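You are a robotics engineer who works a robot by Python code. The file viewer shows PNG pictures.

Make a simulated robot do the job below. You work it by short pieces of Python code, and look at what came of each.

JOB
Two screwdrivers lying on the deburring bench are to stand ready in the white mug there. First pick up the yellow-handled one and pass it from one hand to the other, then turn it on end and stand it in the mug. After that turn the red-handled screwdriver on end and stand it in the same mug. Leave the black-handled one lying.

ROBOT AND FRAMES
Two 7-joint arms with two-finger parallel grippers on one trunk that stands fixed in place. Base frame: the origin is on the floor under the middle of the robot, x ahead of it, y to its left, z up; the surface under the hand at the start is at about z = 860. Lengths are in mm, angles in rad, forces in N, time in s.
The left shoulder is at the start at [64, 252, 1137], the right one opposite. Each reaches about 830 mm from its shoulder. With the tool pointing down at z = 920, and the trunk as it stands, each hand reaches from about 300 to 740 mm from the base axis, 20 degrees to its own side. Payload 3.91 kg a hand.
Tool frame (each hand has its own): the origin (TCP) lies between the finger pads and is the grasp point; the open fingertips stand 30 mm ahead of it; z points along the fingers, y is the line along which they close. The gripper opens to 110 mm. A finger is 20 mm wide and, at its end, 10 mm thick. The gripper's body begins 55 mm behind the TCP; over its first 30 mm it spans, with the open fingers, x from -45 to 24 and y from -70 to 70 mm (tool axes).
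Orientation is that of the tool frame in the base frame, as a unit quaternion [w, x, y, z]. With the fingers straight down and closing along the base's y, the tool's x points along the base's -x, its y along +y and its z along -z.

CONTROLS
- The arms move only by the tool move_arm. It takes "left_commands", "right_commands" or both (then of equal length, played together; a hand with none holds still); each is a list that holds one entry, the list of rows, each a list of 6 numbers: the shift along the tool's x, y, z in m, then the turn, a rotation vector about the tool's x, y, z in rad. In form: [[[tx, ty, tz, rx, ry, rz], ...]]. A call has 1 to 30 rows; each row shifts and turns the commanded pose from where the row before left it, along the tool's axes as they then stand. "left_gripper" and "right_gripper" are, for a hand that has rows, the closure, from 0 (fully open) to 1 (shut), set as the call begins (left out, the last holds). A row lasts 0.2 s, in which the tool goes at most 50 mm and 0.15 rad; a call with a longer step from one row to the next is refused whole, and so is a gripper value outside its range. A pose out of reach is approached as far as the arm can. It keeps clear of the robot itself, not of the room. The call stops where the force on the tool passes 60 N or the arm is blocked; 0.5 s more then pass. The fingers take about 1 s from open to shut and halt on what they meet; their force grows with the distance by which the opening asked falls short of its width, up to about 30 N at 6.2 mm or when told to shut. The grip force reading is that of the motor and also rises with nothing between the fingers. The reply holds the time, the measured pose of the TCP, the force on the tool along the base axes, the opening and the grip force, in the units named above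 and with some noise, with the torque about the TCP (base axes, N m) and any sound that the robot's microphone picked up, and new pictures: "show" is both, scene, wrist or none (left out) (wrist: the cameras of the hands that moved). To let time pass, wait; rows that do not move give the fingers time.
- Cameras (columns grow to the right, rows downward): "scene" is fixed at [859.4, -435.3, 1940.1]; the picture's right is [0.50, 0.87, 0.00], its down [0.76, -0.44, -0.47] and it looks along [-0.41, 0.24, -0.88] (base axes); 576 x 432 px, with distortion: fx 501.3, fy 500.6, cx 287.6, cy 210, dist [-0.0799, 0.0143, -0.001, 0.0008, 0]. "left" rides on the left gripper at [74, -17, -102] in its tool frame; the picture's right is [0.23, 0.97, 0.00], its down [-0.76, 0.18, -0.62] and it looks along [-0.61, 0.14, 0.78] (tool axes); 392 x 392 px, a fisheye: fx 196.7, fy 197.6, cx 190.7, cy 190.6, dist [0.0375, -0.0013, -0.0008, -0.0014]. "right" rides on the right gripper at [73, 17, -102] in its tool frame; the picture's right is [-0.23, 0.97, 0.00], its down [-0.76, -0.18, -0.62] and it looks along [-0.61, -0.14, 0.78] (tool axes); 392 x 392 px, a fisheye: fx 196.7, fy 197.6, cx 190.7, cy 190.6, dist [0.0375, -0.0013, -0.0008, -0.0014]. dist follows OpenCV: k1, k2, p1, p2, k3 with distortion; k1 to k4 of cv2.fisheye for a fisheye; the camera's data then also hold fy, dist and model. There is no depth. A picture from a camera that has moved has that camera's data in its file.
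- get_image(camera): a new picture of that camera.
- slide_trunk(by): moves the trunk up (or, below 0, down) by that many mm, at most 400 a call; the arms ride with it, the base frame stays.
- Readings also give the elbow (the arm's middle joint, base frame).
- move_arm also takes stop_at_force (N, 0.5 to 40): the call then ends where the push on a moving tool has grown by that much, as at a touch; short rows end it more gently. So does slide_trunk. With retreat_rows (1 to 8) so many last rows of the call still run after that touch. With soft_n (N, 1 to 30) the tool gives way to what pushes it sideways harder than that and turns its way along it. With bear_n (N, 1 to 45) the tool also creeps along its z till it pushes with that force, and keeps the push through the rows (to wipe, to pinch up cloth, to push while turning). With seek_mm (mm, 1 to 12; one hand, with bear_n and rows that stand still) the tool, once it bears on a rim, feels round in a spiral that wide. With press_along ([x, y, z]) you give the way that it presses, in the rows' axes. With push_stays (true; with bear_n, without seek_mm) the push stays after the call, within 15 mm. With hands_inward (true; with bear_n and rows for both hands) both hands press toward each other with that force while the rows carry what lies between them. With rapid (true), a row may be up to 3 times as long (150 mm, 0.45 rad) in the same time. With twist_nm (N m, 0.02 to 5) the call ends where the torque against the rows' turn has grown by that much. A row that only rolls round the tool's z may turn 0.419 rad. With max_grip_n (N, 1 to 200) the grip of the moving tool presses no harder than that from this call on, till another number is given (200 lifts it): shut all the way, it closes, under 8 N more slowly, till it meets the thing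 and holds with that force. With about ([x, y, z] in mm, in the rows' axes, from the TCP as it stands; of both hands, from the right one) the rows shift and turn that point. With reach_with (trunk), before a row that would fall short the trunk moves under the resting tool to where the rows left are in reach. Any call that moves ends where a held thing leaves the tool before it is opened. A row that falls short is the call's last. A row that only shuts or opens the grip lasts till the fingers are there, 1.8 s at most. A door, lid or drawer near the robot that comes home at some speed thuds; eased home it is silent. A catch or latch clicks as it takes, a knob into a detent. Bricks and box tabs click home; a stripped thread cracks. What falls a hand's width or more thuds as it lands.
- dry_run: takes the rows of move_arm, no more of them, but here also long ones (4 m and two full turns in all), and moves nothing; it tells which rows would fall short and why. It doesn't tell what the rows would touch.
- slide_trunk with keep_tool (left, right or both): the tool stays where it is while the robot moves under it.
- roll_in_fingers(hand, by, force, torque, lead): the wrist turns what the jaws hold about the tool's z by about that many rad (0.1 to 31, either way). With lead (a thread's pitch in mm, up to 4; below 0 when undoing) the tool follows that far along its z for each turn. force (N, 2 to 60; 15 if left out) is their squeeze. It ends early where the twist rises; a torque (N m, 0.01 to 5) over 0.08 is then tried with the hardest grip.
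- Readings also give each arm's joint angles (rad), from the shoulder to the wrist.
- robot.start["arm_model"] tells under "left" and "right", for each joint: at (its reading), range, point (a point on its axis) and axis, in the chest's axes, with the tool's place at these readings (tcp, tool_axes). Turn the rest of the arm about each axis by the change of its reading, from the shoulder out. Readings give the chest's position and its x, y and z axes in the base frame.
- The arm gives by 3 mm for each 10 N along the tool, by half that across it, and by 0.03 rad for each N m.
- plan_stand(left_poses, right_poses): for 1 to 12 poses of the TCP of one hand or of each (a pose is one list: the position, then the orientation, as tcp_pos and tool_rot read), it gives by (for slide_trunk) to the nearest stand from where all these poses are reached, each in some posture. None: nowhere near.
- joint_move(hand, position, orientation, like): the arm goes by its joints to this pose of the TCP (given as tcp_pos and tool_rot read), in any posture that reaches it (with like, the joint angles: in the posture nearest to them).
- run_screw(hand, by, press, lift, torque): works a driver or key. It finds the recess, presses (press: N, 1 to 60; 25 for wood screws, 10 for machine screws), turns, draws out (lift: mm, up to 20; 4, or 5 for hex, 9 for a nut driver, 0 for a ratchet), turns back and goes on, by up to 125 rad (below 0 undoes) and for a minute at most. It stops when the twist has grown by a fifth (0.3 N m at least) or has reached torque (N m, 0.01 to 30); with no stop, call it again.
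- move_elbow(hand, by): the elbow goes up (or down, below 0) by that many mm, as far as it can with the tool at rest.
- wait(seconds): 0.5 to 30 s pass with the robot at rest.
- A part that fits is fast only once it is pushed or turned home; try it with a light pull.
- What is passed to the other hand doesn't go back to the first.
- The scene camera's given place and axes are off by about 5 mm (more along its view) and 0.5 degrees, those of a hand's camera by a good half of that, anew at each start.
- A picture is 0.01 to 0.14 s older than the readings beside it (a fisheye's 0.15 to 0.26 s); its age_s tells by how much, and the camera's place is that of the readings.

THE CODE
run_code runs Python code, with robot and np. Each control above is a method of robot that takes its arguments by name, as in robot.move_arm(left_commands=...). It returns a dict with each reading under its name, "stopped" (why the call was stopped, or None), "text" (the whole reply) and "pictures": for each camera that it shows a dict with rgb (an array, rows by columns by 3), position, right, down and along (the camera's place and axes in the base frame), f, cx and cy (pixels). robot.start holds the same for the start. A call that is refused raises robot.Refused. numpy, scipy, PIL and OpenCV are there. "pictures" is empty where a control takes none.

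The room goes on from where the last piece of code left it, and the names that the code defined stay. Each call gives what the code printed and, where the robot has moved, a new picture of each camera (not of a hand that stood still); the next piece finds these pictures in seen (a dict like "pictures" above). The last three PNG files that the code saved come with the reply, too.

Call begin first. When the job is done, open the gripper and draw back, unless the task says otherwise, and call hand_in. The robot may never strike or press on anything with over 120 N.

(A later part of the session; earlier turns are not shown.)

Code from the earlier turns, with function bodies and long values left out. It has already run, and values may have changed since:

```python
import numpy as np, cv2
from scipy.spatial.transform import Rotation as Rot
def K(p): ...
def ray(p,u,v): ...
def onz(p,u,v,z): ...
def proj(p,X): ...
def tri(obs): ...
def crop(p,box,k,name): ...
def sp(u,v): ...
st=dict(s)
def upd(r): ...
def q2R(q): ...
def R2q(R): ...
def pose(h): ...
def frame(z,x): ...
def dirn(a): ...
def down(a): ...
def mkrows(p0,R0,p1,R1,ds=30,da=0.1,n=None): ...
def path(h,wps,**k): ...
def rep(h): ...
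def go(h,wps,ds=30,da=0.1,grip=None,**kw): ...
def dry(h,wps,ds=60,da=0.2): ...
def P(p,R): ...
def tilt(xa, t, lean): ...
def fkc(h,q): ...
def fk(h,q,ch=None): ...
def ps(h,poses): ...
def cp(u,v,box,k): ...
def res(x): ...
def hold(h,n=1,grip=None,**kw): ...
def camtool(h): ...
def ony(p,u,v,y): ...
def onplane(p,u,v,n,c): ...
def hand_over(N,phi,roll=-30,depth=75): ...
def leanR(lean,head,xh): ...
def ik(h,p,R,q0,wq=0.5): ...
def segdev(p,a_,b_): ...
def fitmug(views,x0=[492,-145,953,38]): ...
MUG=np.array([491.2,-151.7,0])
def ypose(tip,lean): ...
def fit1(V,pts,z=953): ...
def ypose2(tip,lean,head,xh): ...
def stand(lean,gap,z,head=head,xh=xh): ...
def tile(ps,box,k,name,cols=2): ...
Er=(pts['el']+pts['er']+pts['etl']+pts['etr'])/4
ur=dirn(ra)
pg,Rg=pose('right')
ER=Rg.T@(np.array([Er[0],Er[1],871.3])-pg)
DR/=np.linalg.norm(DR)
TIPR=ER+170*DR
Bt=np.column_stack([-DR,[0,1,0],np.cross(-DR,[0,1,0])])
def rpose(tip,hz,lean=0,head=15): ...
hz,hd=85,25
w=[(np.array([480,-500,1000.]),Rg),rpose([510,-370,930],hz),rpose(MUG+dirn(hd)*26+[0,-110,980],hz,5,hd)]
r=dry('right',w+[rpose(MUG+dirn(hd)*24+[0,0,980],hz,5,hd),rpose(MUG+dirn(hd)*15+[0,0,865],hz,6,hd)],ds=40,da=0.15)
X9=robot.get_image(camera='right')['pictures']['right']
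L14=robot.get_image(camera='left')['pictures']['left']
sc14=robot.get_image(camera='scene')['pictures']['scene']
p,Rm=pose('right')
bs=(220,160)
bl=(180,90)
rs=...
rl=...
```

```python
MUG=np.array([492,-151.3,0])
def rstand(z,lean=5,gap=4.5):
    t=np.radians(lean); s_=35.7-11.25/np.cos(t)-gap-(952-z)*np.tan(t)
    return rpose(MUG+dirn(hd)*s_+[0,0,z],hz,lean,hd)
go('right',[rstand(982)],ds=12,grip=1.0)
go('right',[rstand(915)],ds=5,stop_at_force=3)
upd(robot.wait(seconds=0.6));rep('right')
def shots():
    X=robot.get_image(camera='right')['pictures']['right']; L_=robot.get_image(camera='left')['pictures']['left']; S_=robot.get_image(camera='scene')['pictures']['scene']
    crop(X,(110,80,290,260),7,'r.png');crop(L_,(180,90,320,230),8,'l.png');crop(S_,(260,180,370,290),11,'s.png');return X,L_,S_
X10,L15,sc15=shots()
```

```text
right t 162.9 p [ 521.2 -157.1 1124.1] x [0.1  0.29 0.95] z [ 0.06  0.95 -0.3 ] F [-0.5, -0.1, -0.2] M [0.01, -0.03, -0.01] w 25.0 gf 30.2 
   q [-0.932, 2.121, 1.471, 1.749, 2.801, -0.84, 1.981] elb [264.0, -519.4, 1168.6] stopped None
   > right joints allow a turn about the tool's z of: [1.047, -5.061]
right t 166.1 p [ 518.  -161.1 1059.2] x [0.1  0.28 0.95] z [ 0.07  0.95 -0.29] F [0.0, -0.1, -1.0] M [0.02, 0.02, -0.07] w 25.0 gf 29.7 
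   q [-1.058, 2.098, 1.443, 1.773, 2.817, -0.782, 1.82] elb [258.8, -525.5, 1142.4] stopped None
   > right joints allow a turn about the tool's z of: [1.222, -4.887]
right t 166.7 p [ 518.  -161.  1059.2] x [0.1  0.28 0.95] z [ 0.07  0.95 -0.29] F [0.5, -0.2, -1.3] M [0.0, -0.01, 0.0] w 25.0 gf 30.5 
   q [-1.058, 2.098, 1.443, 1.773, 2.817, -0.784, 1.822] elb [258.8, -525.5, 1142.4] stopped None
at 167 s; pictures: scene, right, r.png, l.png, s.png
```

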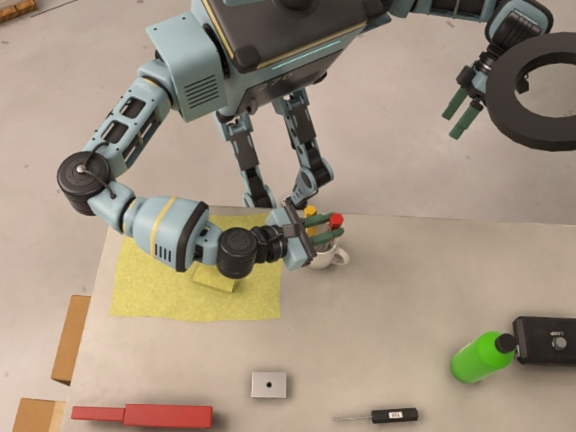

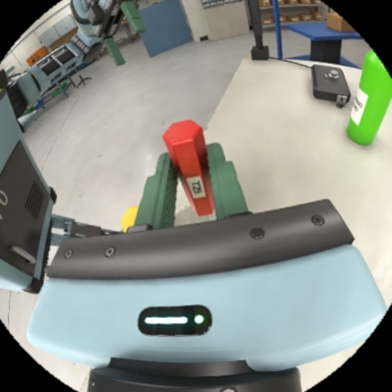

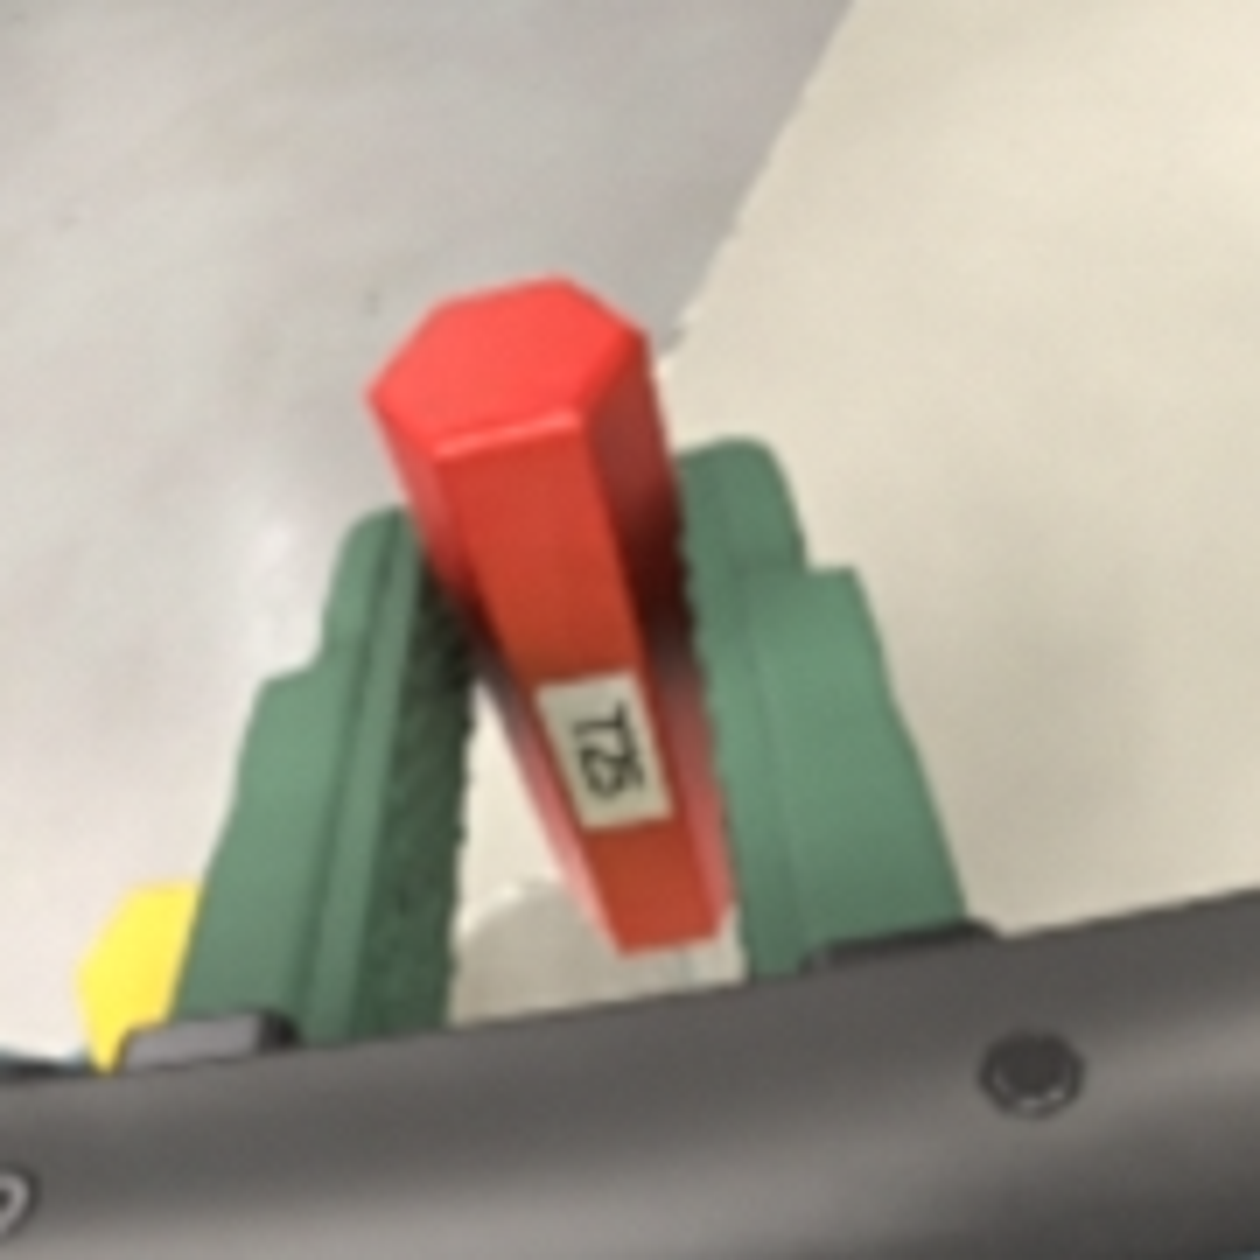

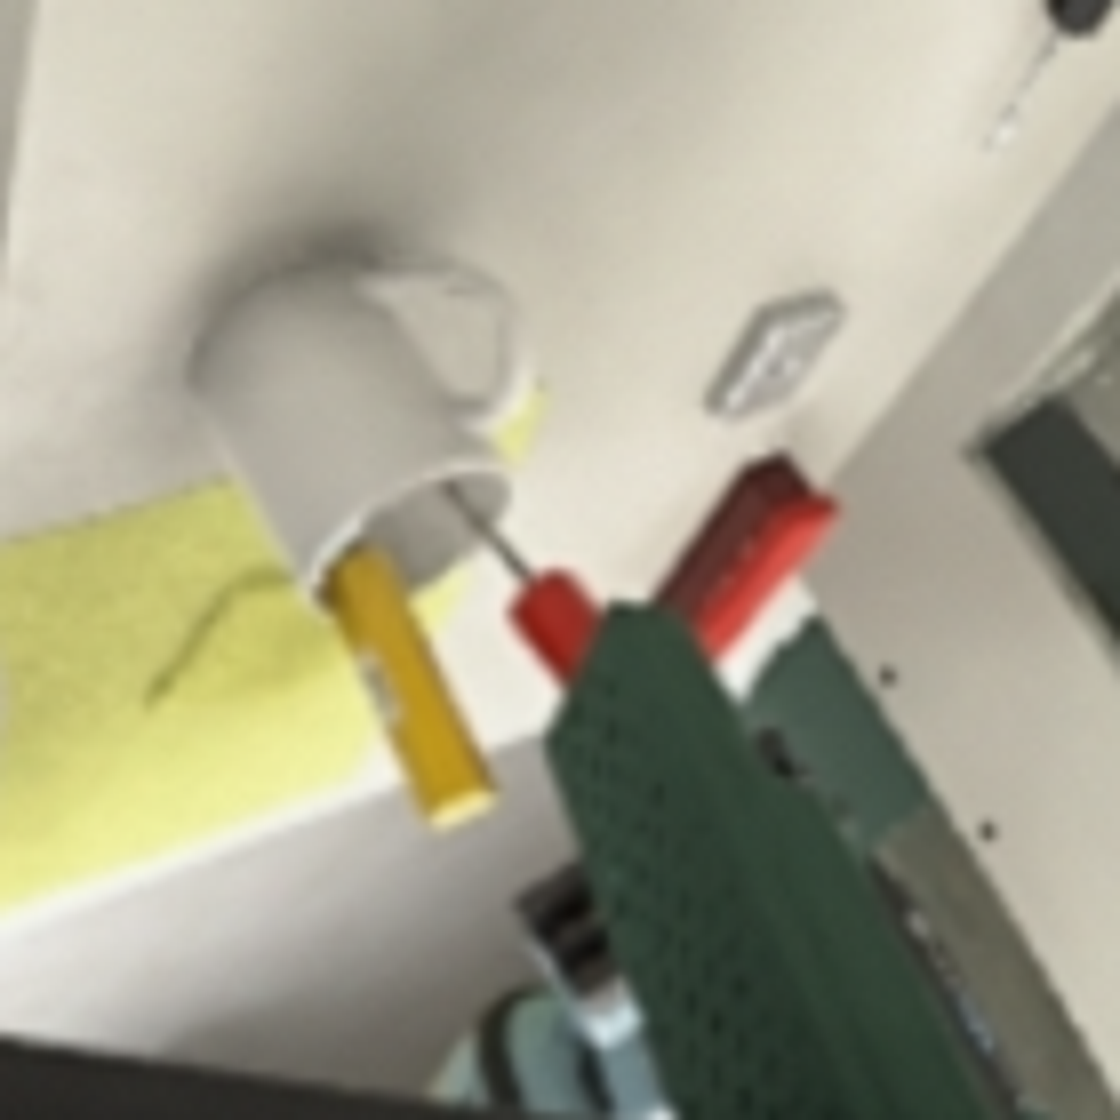

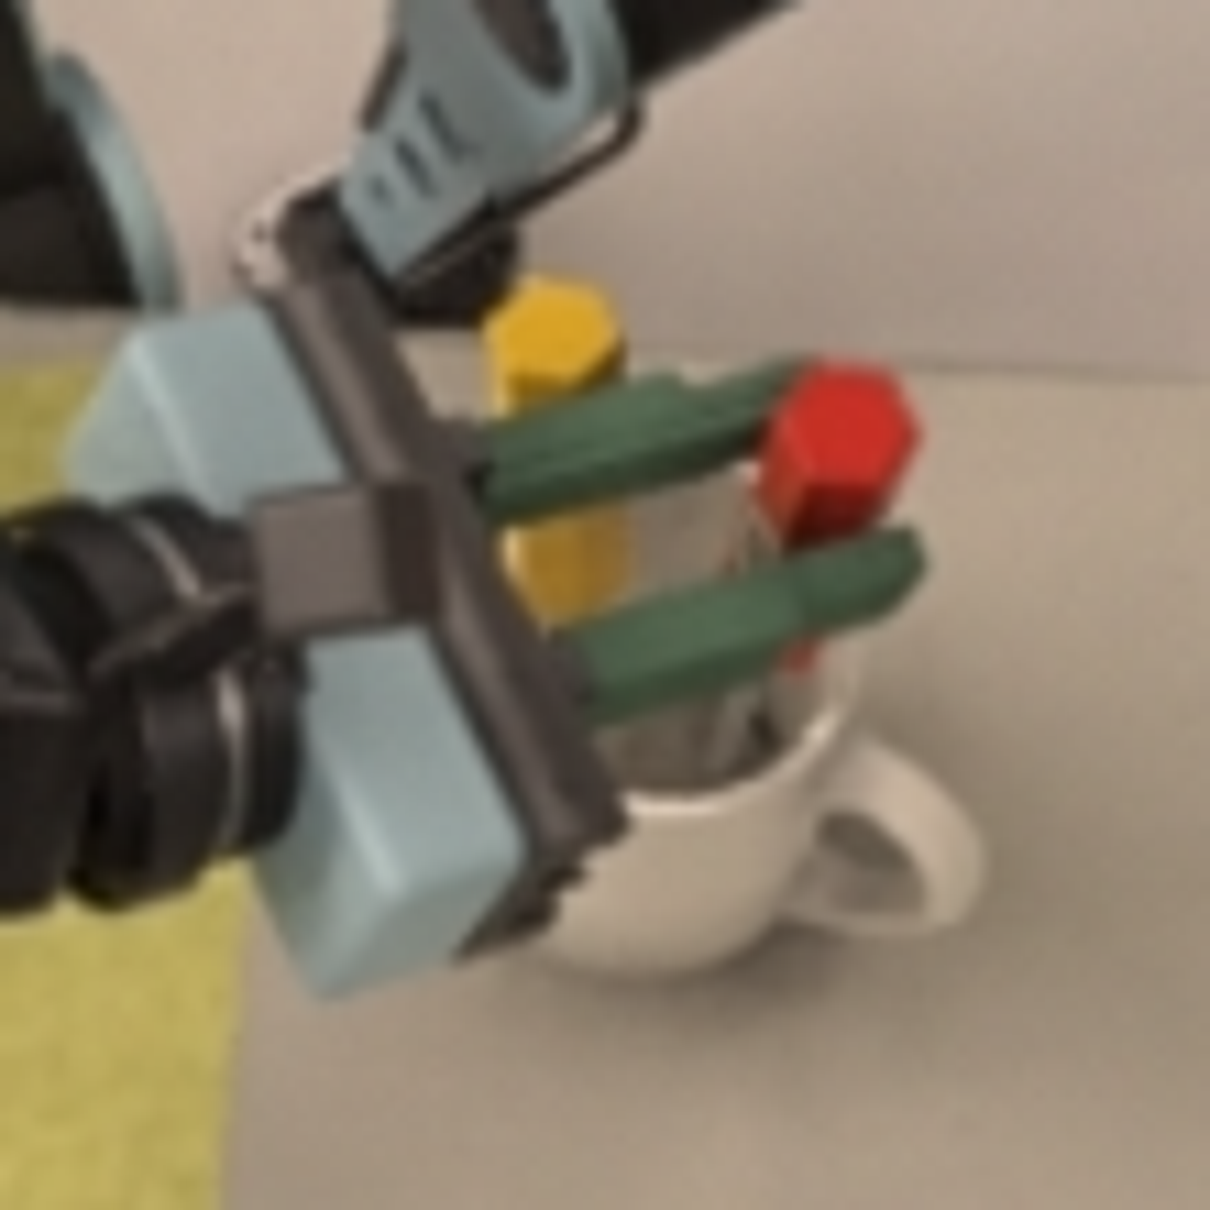

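```python
pL,RL=pose('left')
go('left',[(np.array([480,75,1120.]),RL)],ds=20)
go('right',[rstand(878)],ds=4,stop_at_force=2.5)
upd(robot.wait(seconds=0.6));rep('right')
def shots():
    X=robot.get_image(camera='right')['pictures']['right']; L_=robot.get_image(camera='left')['pictures']['left']; S_=robot.get_image(camera='scene')['pictures']['scene']
    crop(X,(110,80,290,260),7,'r.png');crop(L_,(140,75,280,225),8,'l.png');crop(S_,(260,180,370,290),11,'s.png');return X,L_,S_
X11,L16,sc16=shots()
```

```text
left t 168.5 p [ 479.6   75.2 1119.5] x [ 0.72  0.61 -0.33] z [ 0.14 -0.58 -0.8 ] F [0.4, -0.6, 1.5] M [0.01, 0.03, 0.01] w 98.7 gf 0.1 
   q [1.95, 0.654, -1.03, 1.915, 1.719, -1.414, -1.065] elb [346.6, 433.6, 1125.0] stopped None
   > left joints allow a turn about the tool's z of: [1.92, -4.189]
right t 170.8 p [ 513.3 -162.9 1021.9] x [0.1  0.29 0.95] z [ 0.07  0.95 -0.29] F [0.3, -0.4, -0.9] M [-0.03, 0.0, 0.04] w 25.0 gf 30.3 
   q [-1.133, 2.096, 1.429, 1.773, 2.831, -0.757, 1.728] elb [257.7, -524.1, 1126.0] stopped None
   > right joints allow a turn about the tool's z of: [1.222, -4.712]
right t 171.4 p [ 513.2 -162.9 1022.3] x [0.1  0.29 0.95] z [ 0.07  0.95 -0.29] F [-0.9, 0.1, 0.3] M [-0.01, -0.01, 0.02] w 25.0 gf 29.8 
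   q [-1.133, 2.096, 1.429, 1.775, 2.831, -0.757, 1.73] elb [257.7, -524.1, 1126.0] stopped None
at 171 s; pictures: scene, right, left, r.png, l.png, s.png
```

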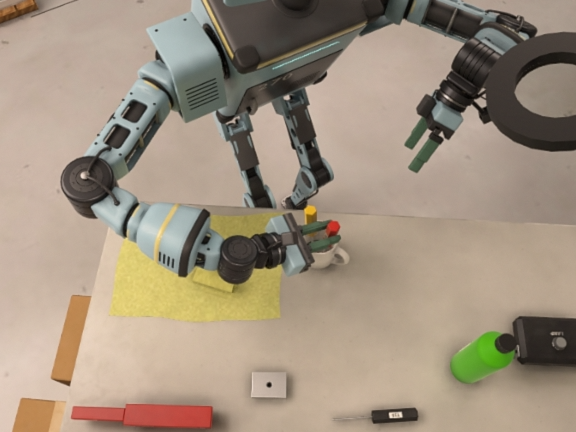

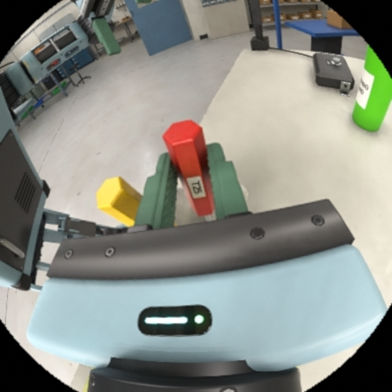

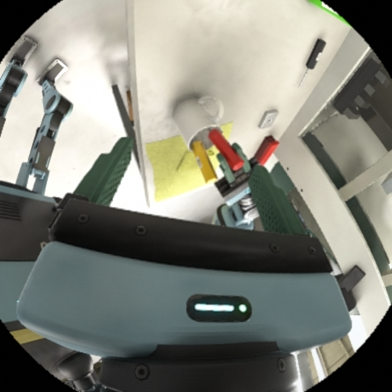

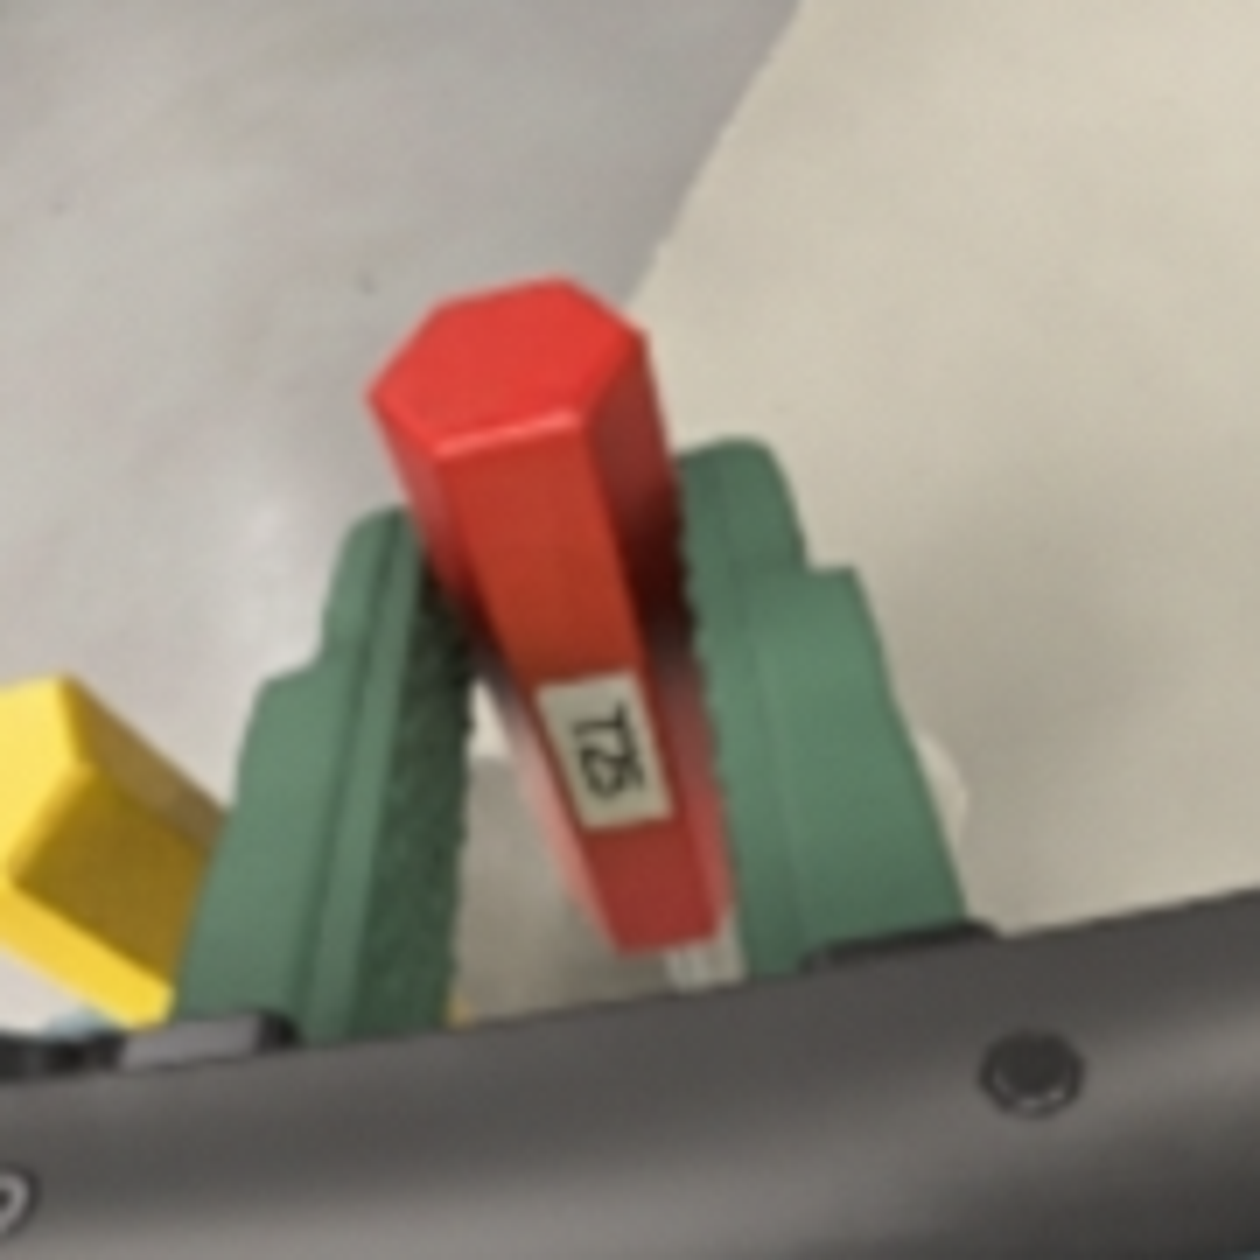

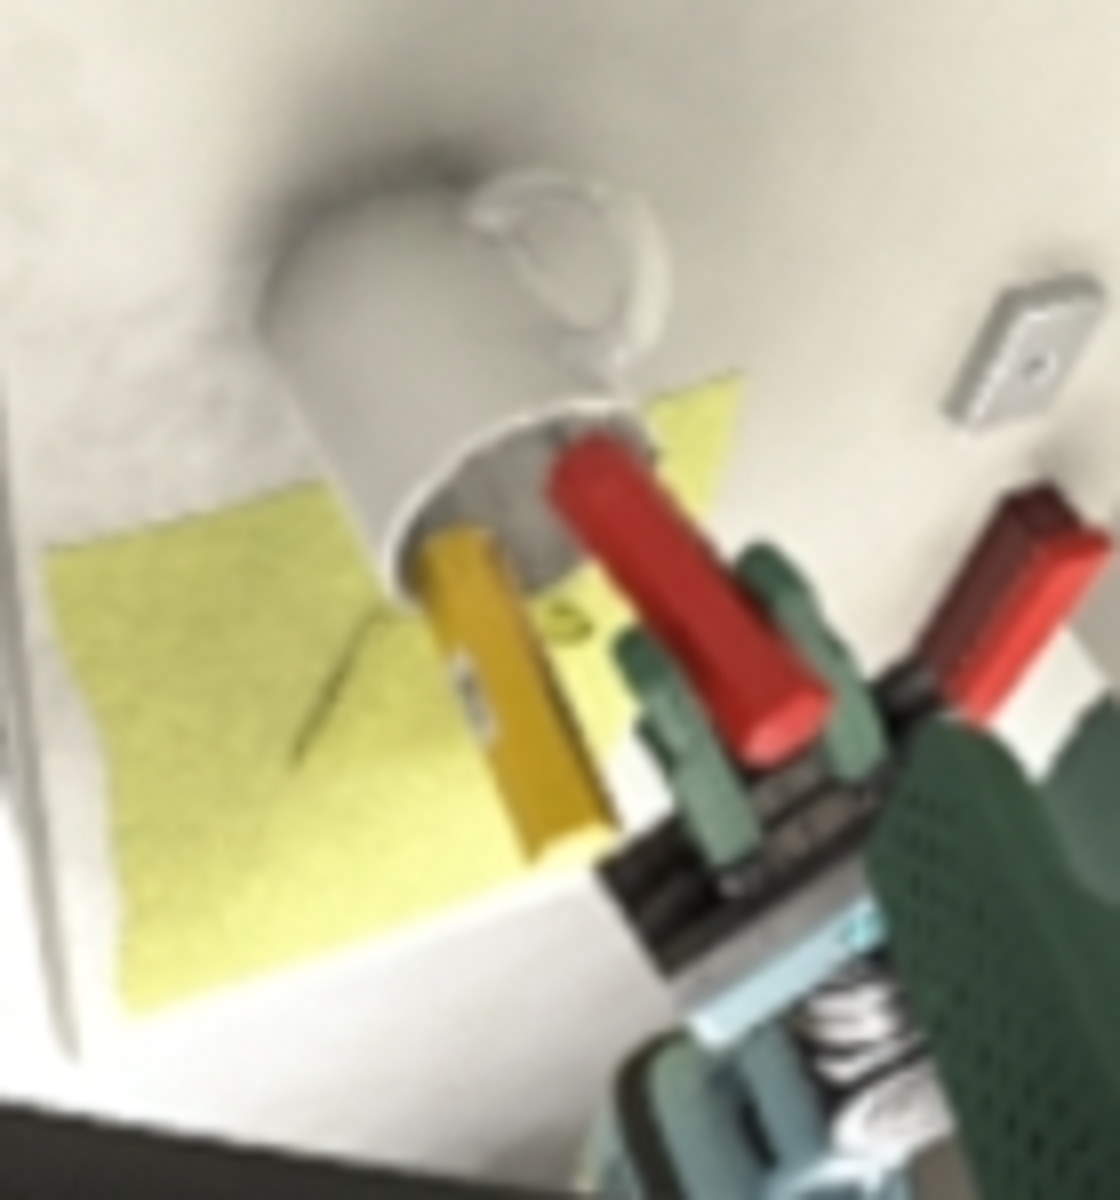

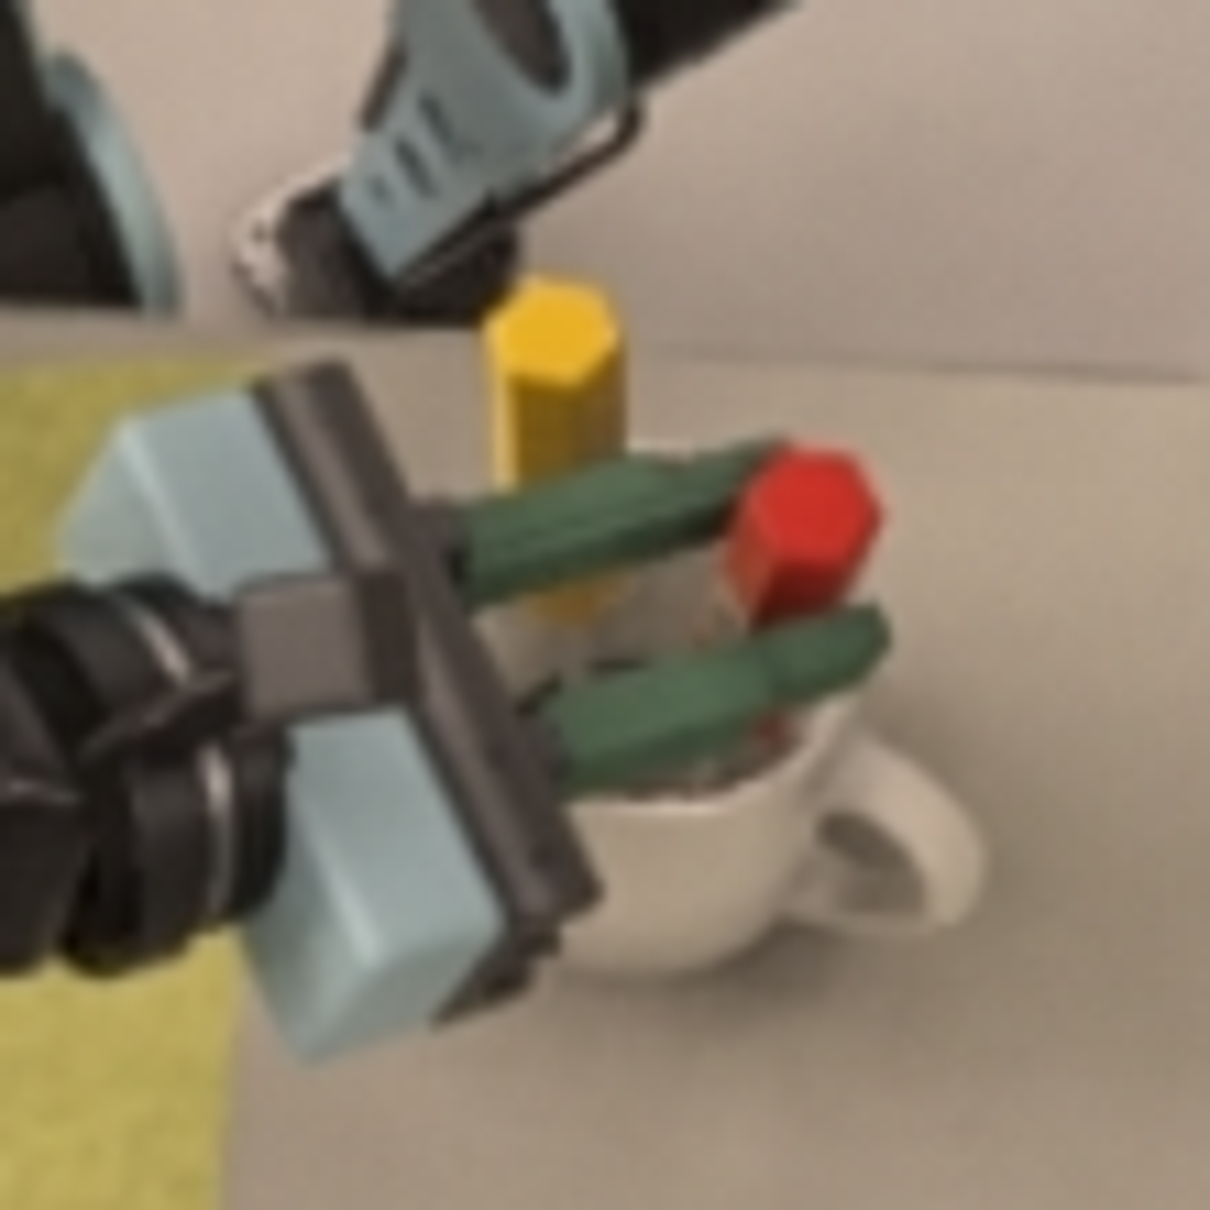

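```python
go('right',[rstand(871,5,3.5),rstand(859,5,2.5)],ds=1.0,stop_at_force=2)
upd(robot.wait(seconds=0.6));rep('right');p,Rm=pose('right');T=p+Rm@TIPR;print('tip',T,T[:2]-MUG[:2],'axis',-Rm@DR)
X12,L17,sc17=shots()
```

```text
right t 174.4 p [ 513.4 -161.2 1011.2] x [0.1  0.28 0.95] z [ 0.06  0.95 -0.29] F [0.6, 0.5, 0.6] M [0.02, 0.02, 0.0] w 25.0 gf 30.0 
   q [-1.154, 2.105, 1.428, 1.765, 2.838, -0.756, 1.702] elb [258.4, -523.4, 1120.1] stopped stopped in row 12 (right hand): the force on the tool changed by as much as was asked; the commanded pose now lies on the row's line, as far along as the tool got
   > right joints allow a turn about the tool's z of: [1.222, -4.712]
   > stopped in row 12 (right hand): the force on the tool changed by as much as was asked; the commanded pose now lies on the row's line, as far along as the tool got
right t 175.0 p [ 513.4 -161.1 1011.3] x [0.1  0.29 0.95] z [ 0.06  0.95 -0.3 ] F [0.4, 0.3, 0.4] M [0.01, 0.0, 0.01] w 25.0 gf 30.1 
   q [-1.145, 2.107, 1.422, 1.766, 2.831, -0.756, 1.712] elb [259.8, -521.4, 1124.0] stopped None
tip [ 503.93 -145.26  868.36] [11.93  6.04] axis [0.08 0.04 1.  ]
at 175 s; pictures: scene, right, r.png, l.png, s.png
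```

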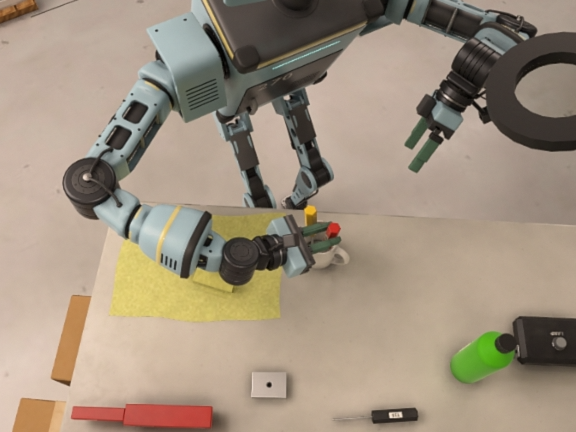

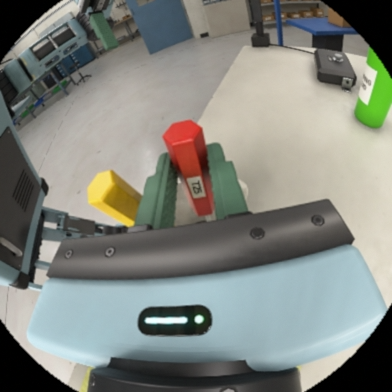

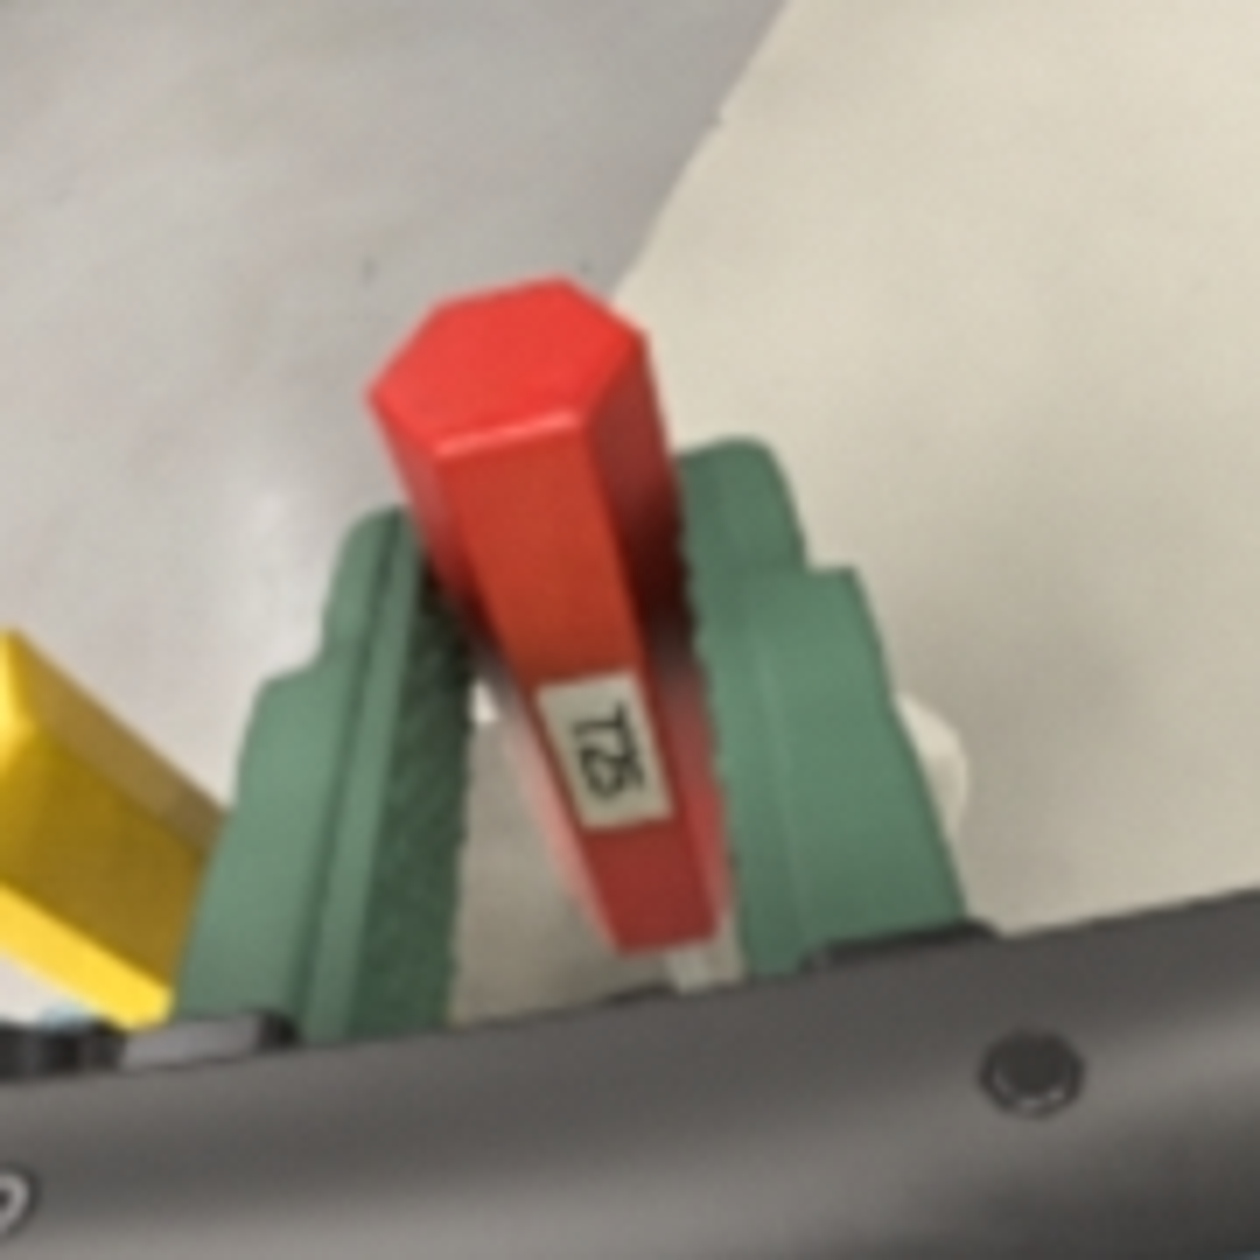

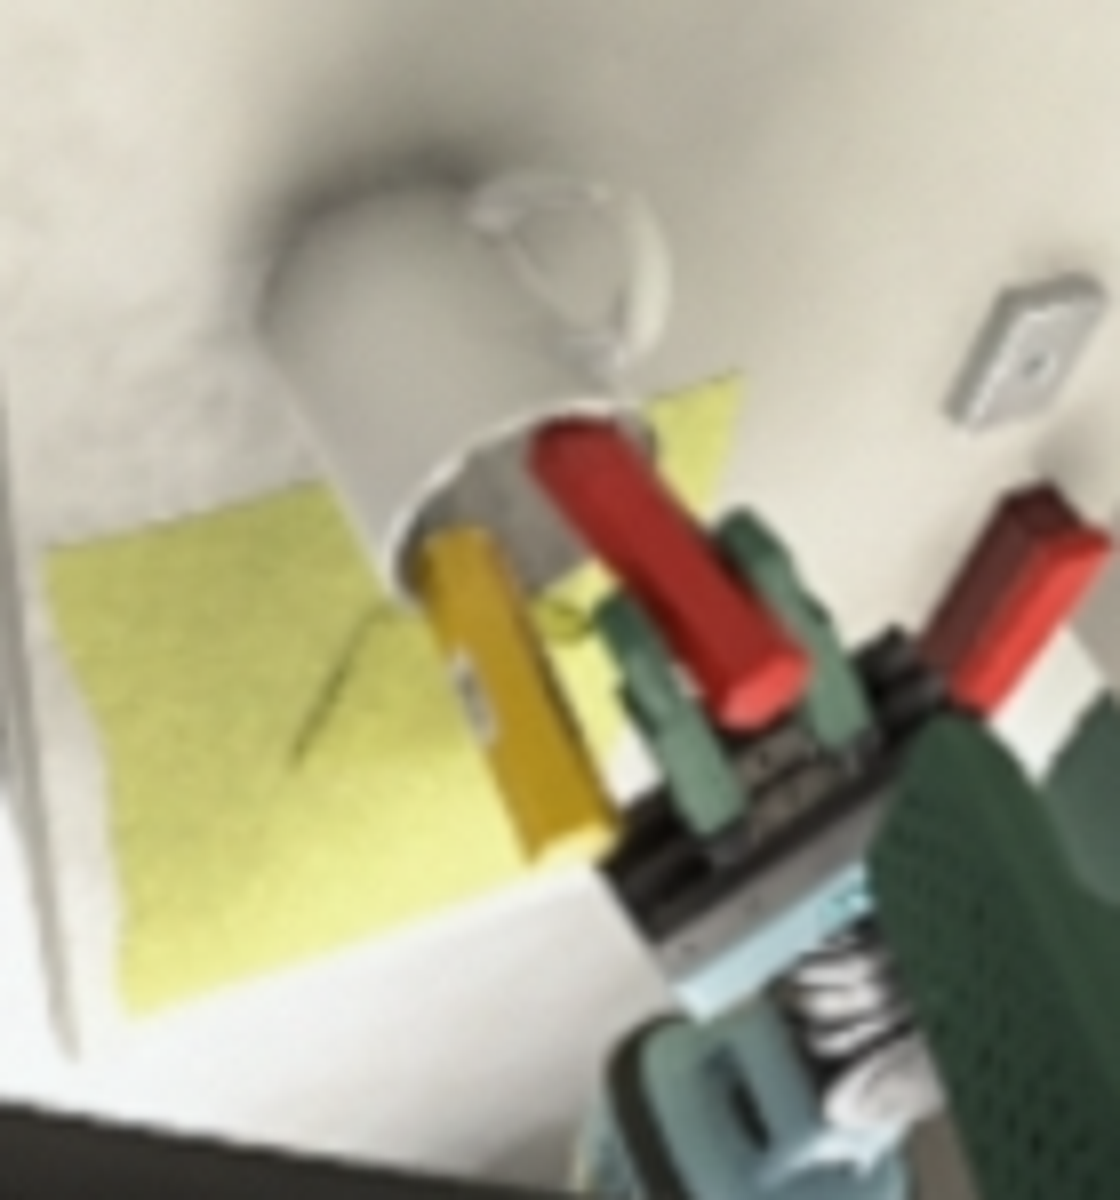

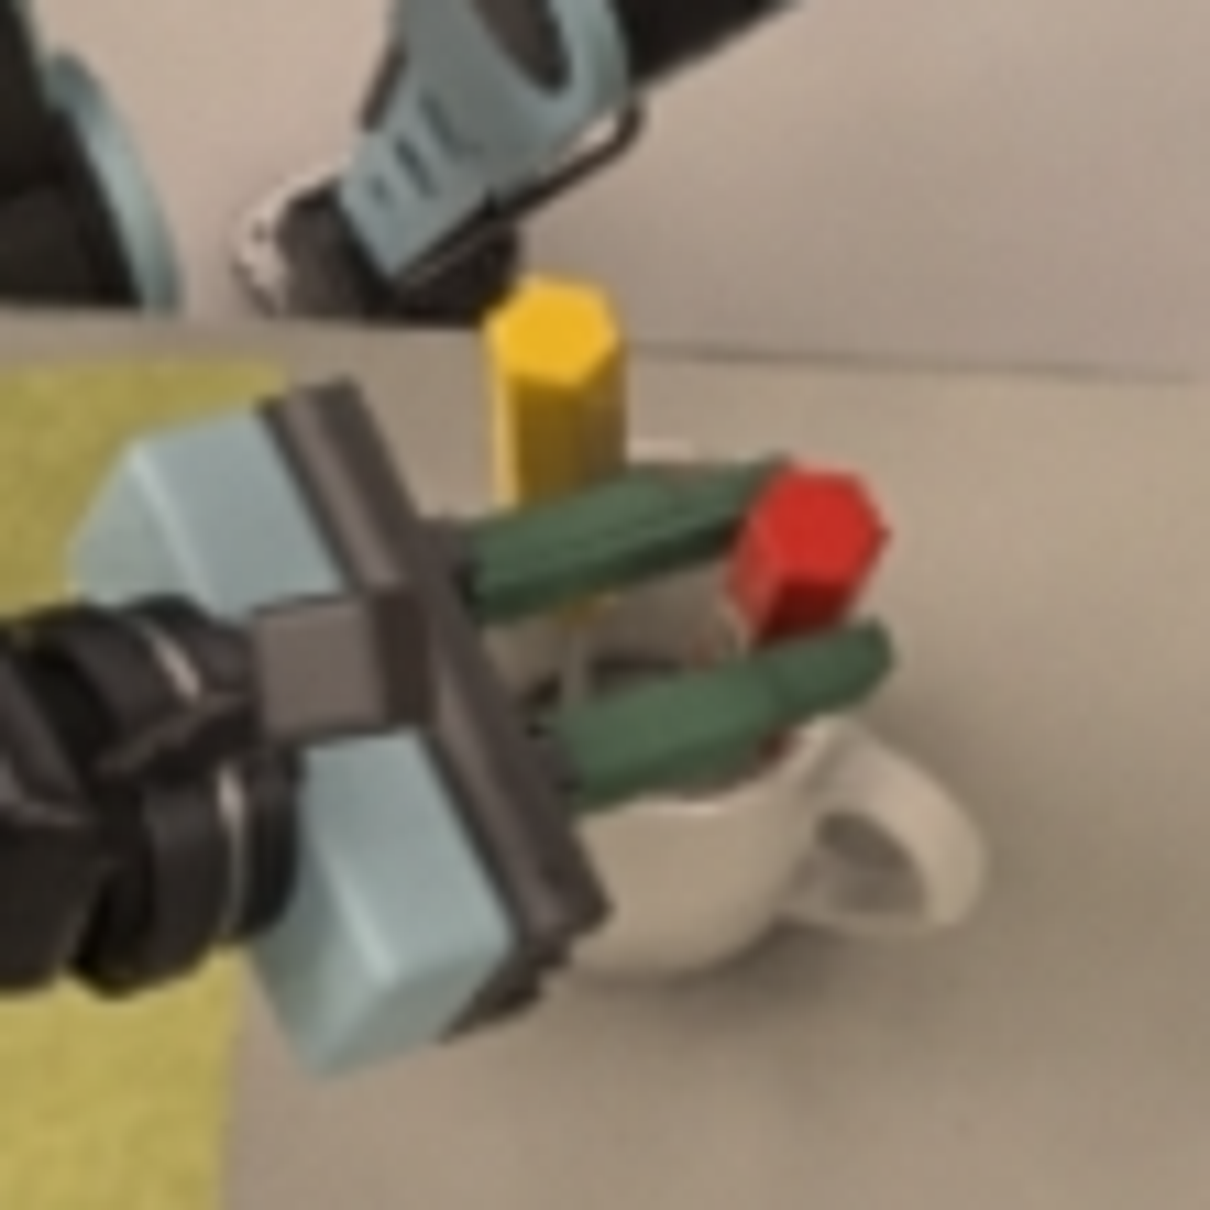

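```python
p,Rm=pose('right')
go('right',[(p+dirn(hd)*2.0+[0,0,1.5],Rm)],ds=1)
p2,_=pose('right')
go('right',[(p+dirn(hd)*2.0+[0,0,-4],Rm)],ds=0.7,stop_at_force=2)
p,Rm=pose('right');T=p+Rm@TIPR;print('tip',T,T[:2]-MUG[:2],'axis',-Rm@DR)
rv=Rm.T@np.cross([0,0,1.],dirn(hd))*0.005
upd(robot.move_arm(right_commands=[[[0,0,0]+[float(x) for x in rv]]*2+[[0]*6]],about=[float(x) for x in TIPR]));rep('right')
A0=robot.get_image(camera='right')['pictures']['right']
hold('right',4,grip=1-29/110)
A1=robot.get_image(camera='right')['pictures']['right']
hold('right',3,grip=1-38/110)
A2=robot.get_image(camera='right')['pictures']['right']
upd(robot.wait(seconds=5))
A3=robot.get_image(camera='right')['pictures']['right']
X13,L18,sc18=shots()
tile([A0,A1,A2,A3],(80,100,270,240),4,'r.png')
```

```text
right t 175.9 p [ 516.1 -160.5 1013.3] x [0.1  0.29 0.95] z [ 0.06  0.95 -0.3 ] F [-0.5, 0.2, -0.1] M [0.0, 0.05, 0.02] w 25.0 gf 29.7 
   q [-1.14, 2.112, 1.421, 1.761, 2.831, -0.759, 1.721] elb [260.0, -521.0, 1124.3] stopped None
   > right joints allow a turn about the tool's z of: [1.222, -4.712]
right t 177.4 p [ 515.6 -160.5 1012.6] x [0.1  0.29 0.95] z [ 0.06  0.95 -0.3 ] F [-0.4, 0.3, 1.4] M [0.0, 0.03, -0.01] w 25.0 gf 29.9 
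   q [-1.143, 2.11, 1.421, 1.761, 2.833, -0.757, 1.714] elb [261.7, -520.8, 1127.2] stopped stopped in row 5 (right hand): the force on the tool changed by as much as was asked; the commanded pose now lies on the row's line, as far along as the tool got
   > right joints allow a turn about the tool's z of: [1.222, -4.712]
   > stopped in row 5 (right hand): the force on the tool changed by as much as was asked; the commanded pose now lies on the row's line, as far along as the tool got
tip [ 505.77 -144.48  869.71] [13.77  6.82] axis [0.08 0.04 1.  ]
right t 178.1 p [ 518.2 -160.7 1011. ] x [0.11 0.29 0.95] z [ 0.06  0.95 -0.29] F [-1.4, -0.9, 0.5] M [-0.08, 0.03, 0.04] w 25.0 gf 30.0 
   q [-1.143, 2.117, 1.419, 1.752, 2.838, -0.764, 1.719] elb [260.2, -520.9, 1124.3] stopped None
   > right joints allow a turn about the tool's z of: [1.222, -4.712]
right t 179.7 p [ 516.7 -160.8 1011.1] x [0.11 0.29 0.95] z [ 0.06  0.95 -0.29] F [0.4, 0.0, 0.6] M [0.0, 0.0, -0.04] w 28.5 gf 0.1 
   q [-1.145, 2.117, 1.419, 1.752, 2.838, -0.764, 1.717] elb [260.2, -520.9, 1124.3] stopped None
   > right joints allow a turn about the tool's z of: [1.222, -4.712]
right t 180.7 p [ 516.8 -160.9 1011.6] x [0.11 0.29 0.95] z [ 0.06  0.95 -0.29] F [-0.1, 0.3, -0.3] M [0.02, 0.03, 0.01] w 37.4 gf 0.1 
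   q [-1.143, 2.117, 1.419, 1.752, 2.838, -0.764, 1.717] elb [260.2, -520.9, 1124.3] stopped None
   > right joints allow a turn about the tool's z of: [1.222, -4.712]
at 186 s; pictures: scene, right, l.png, s.png, r.png
```

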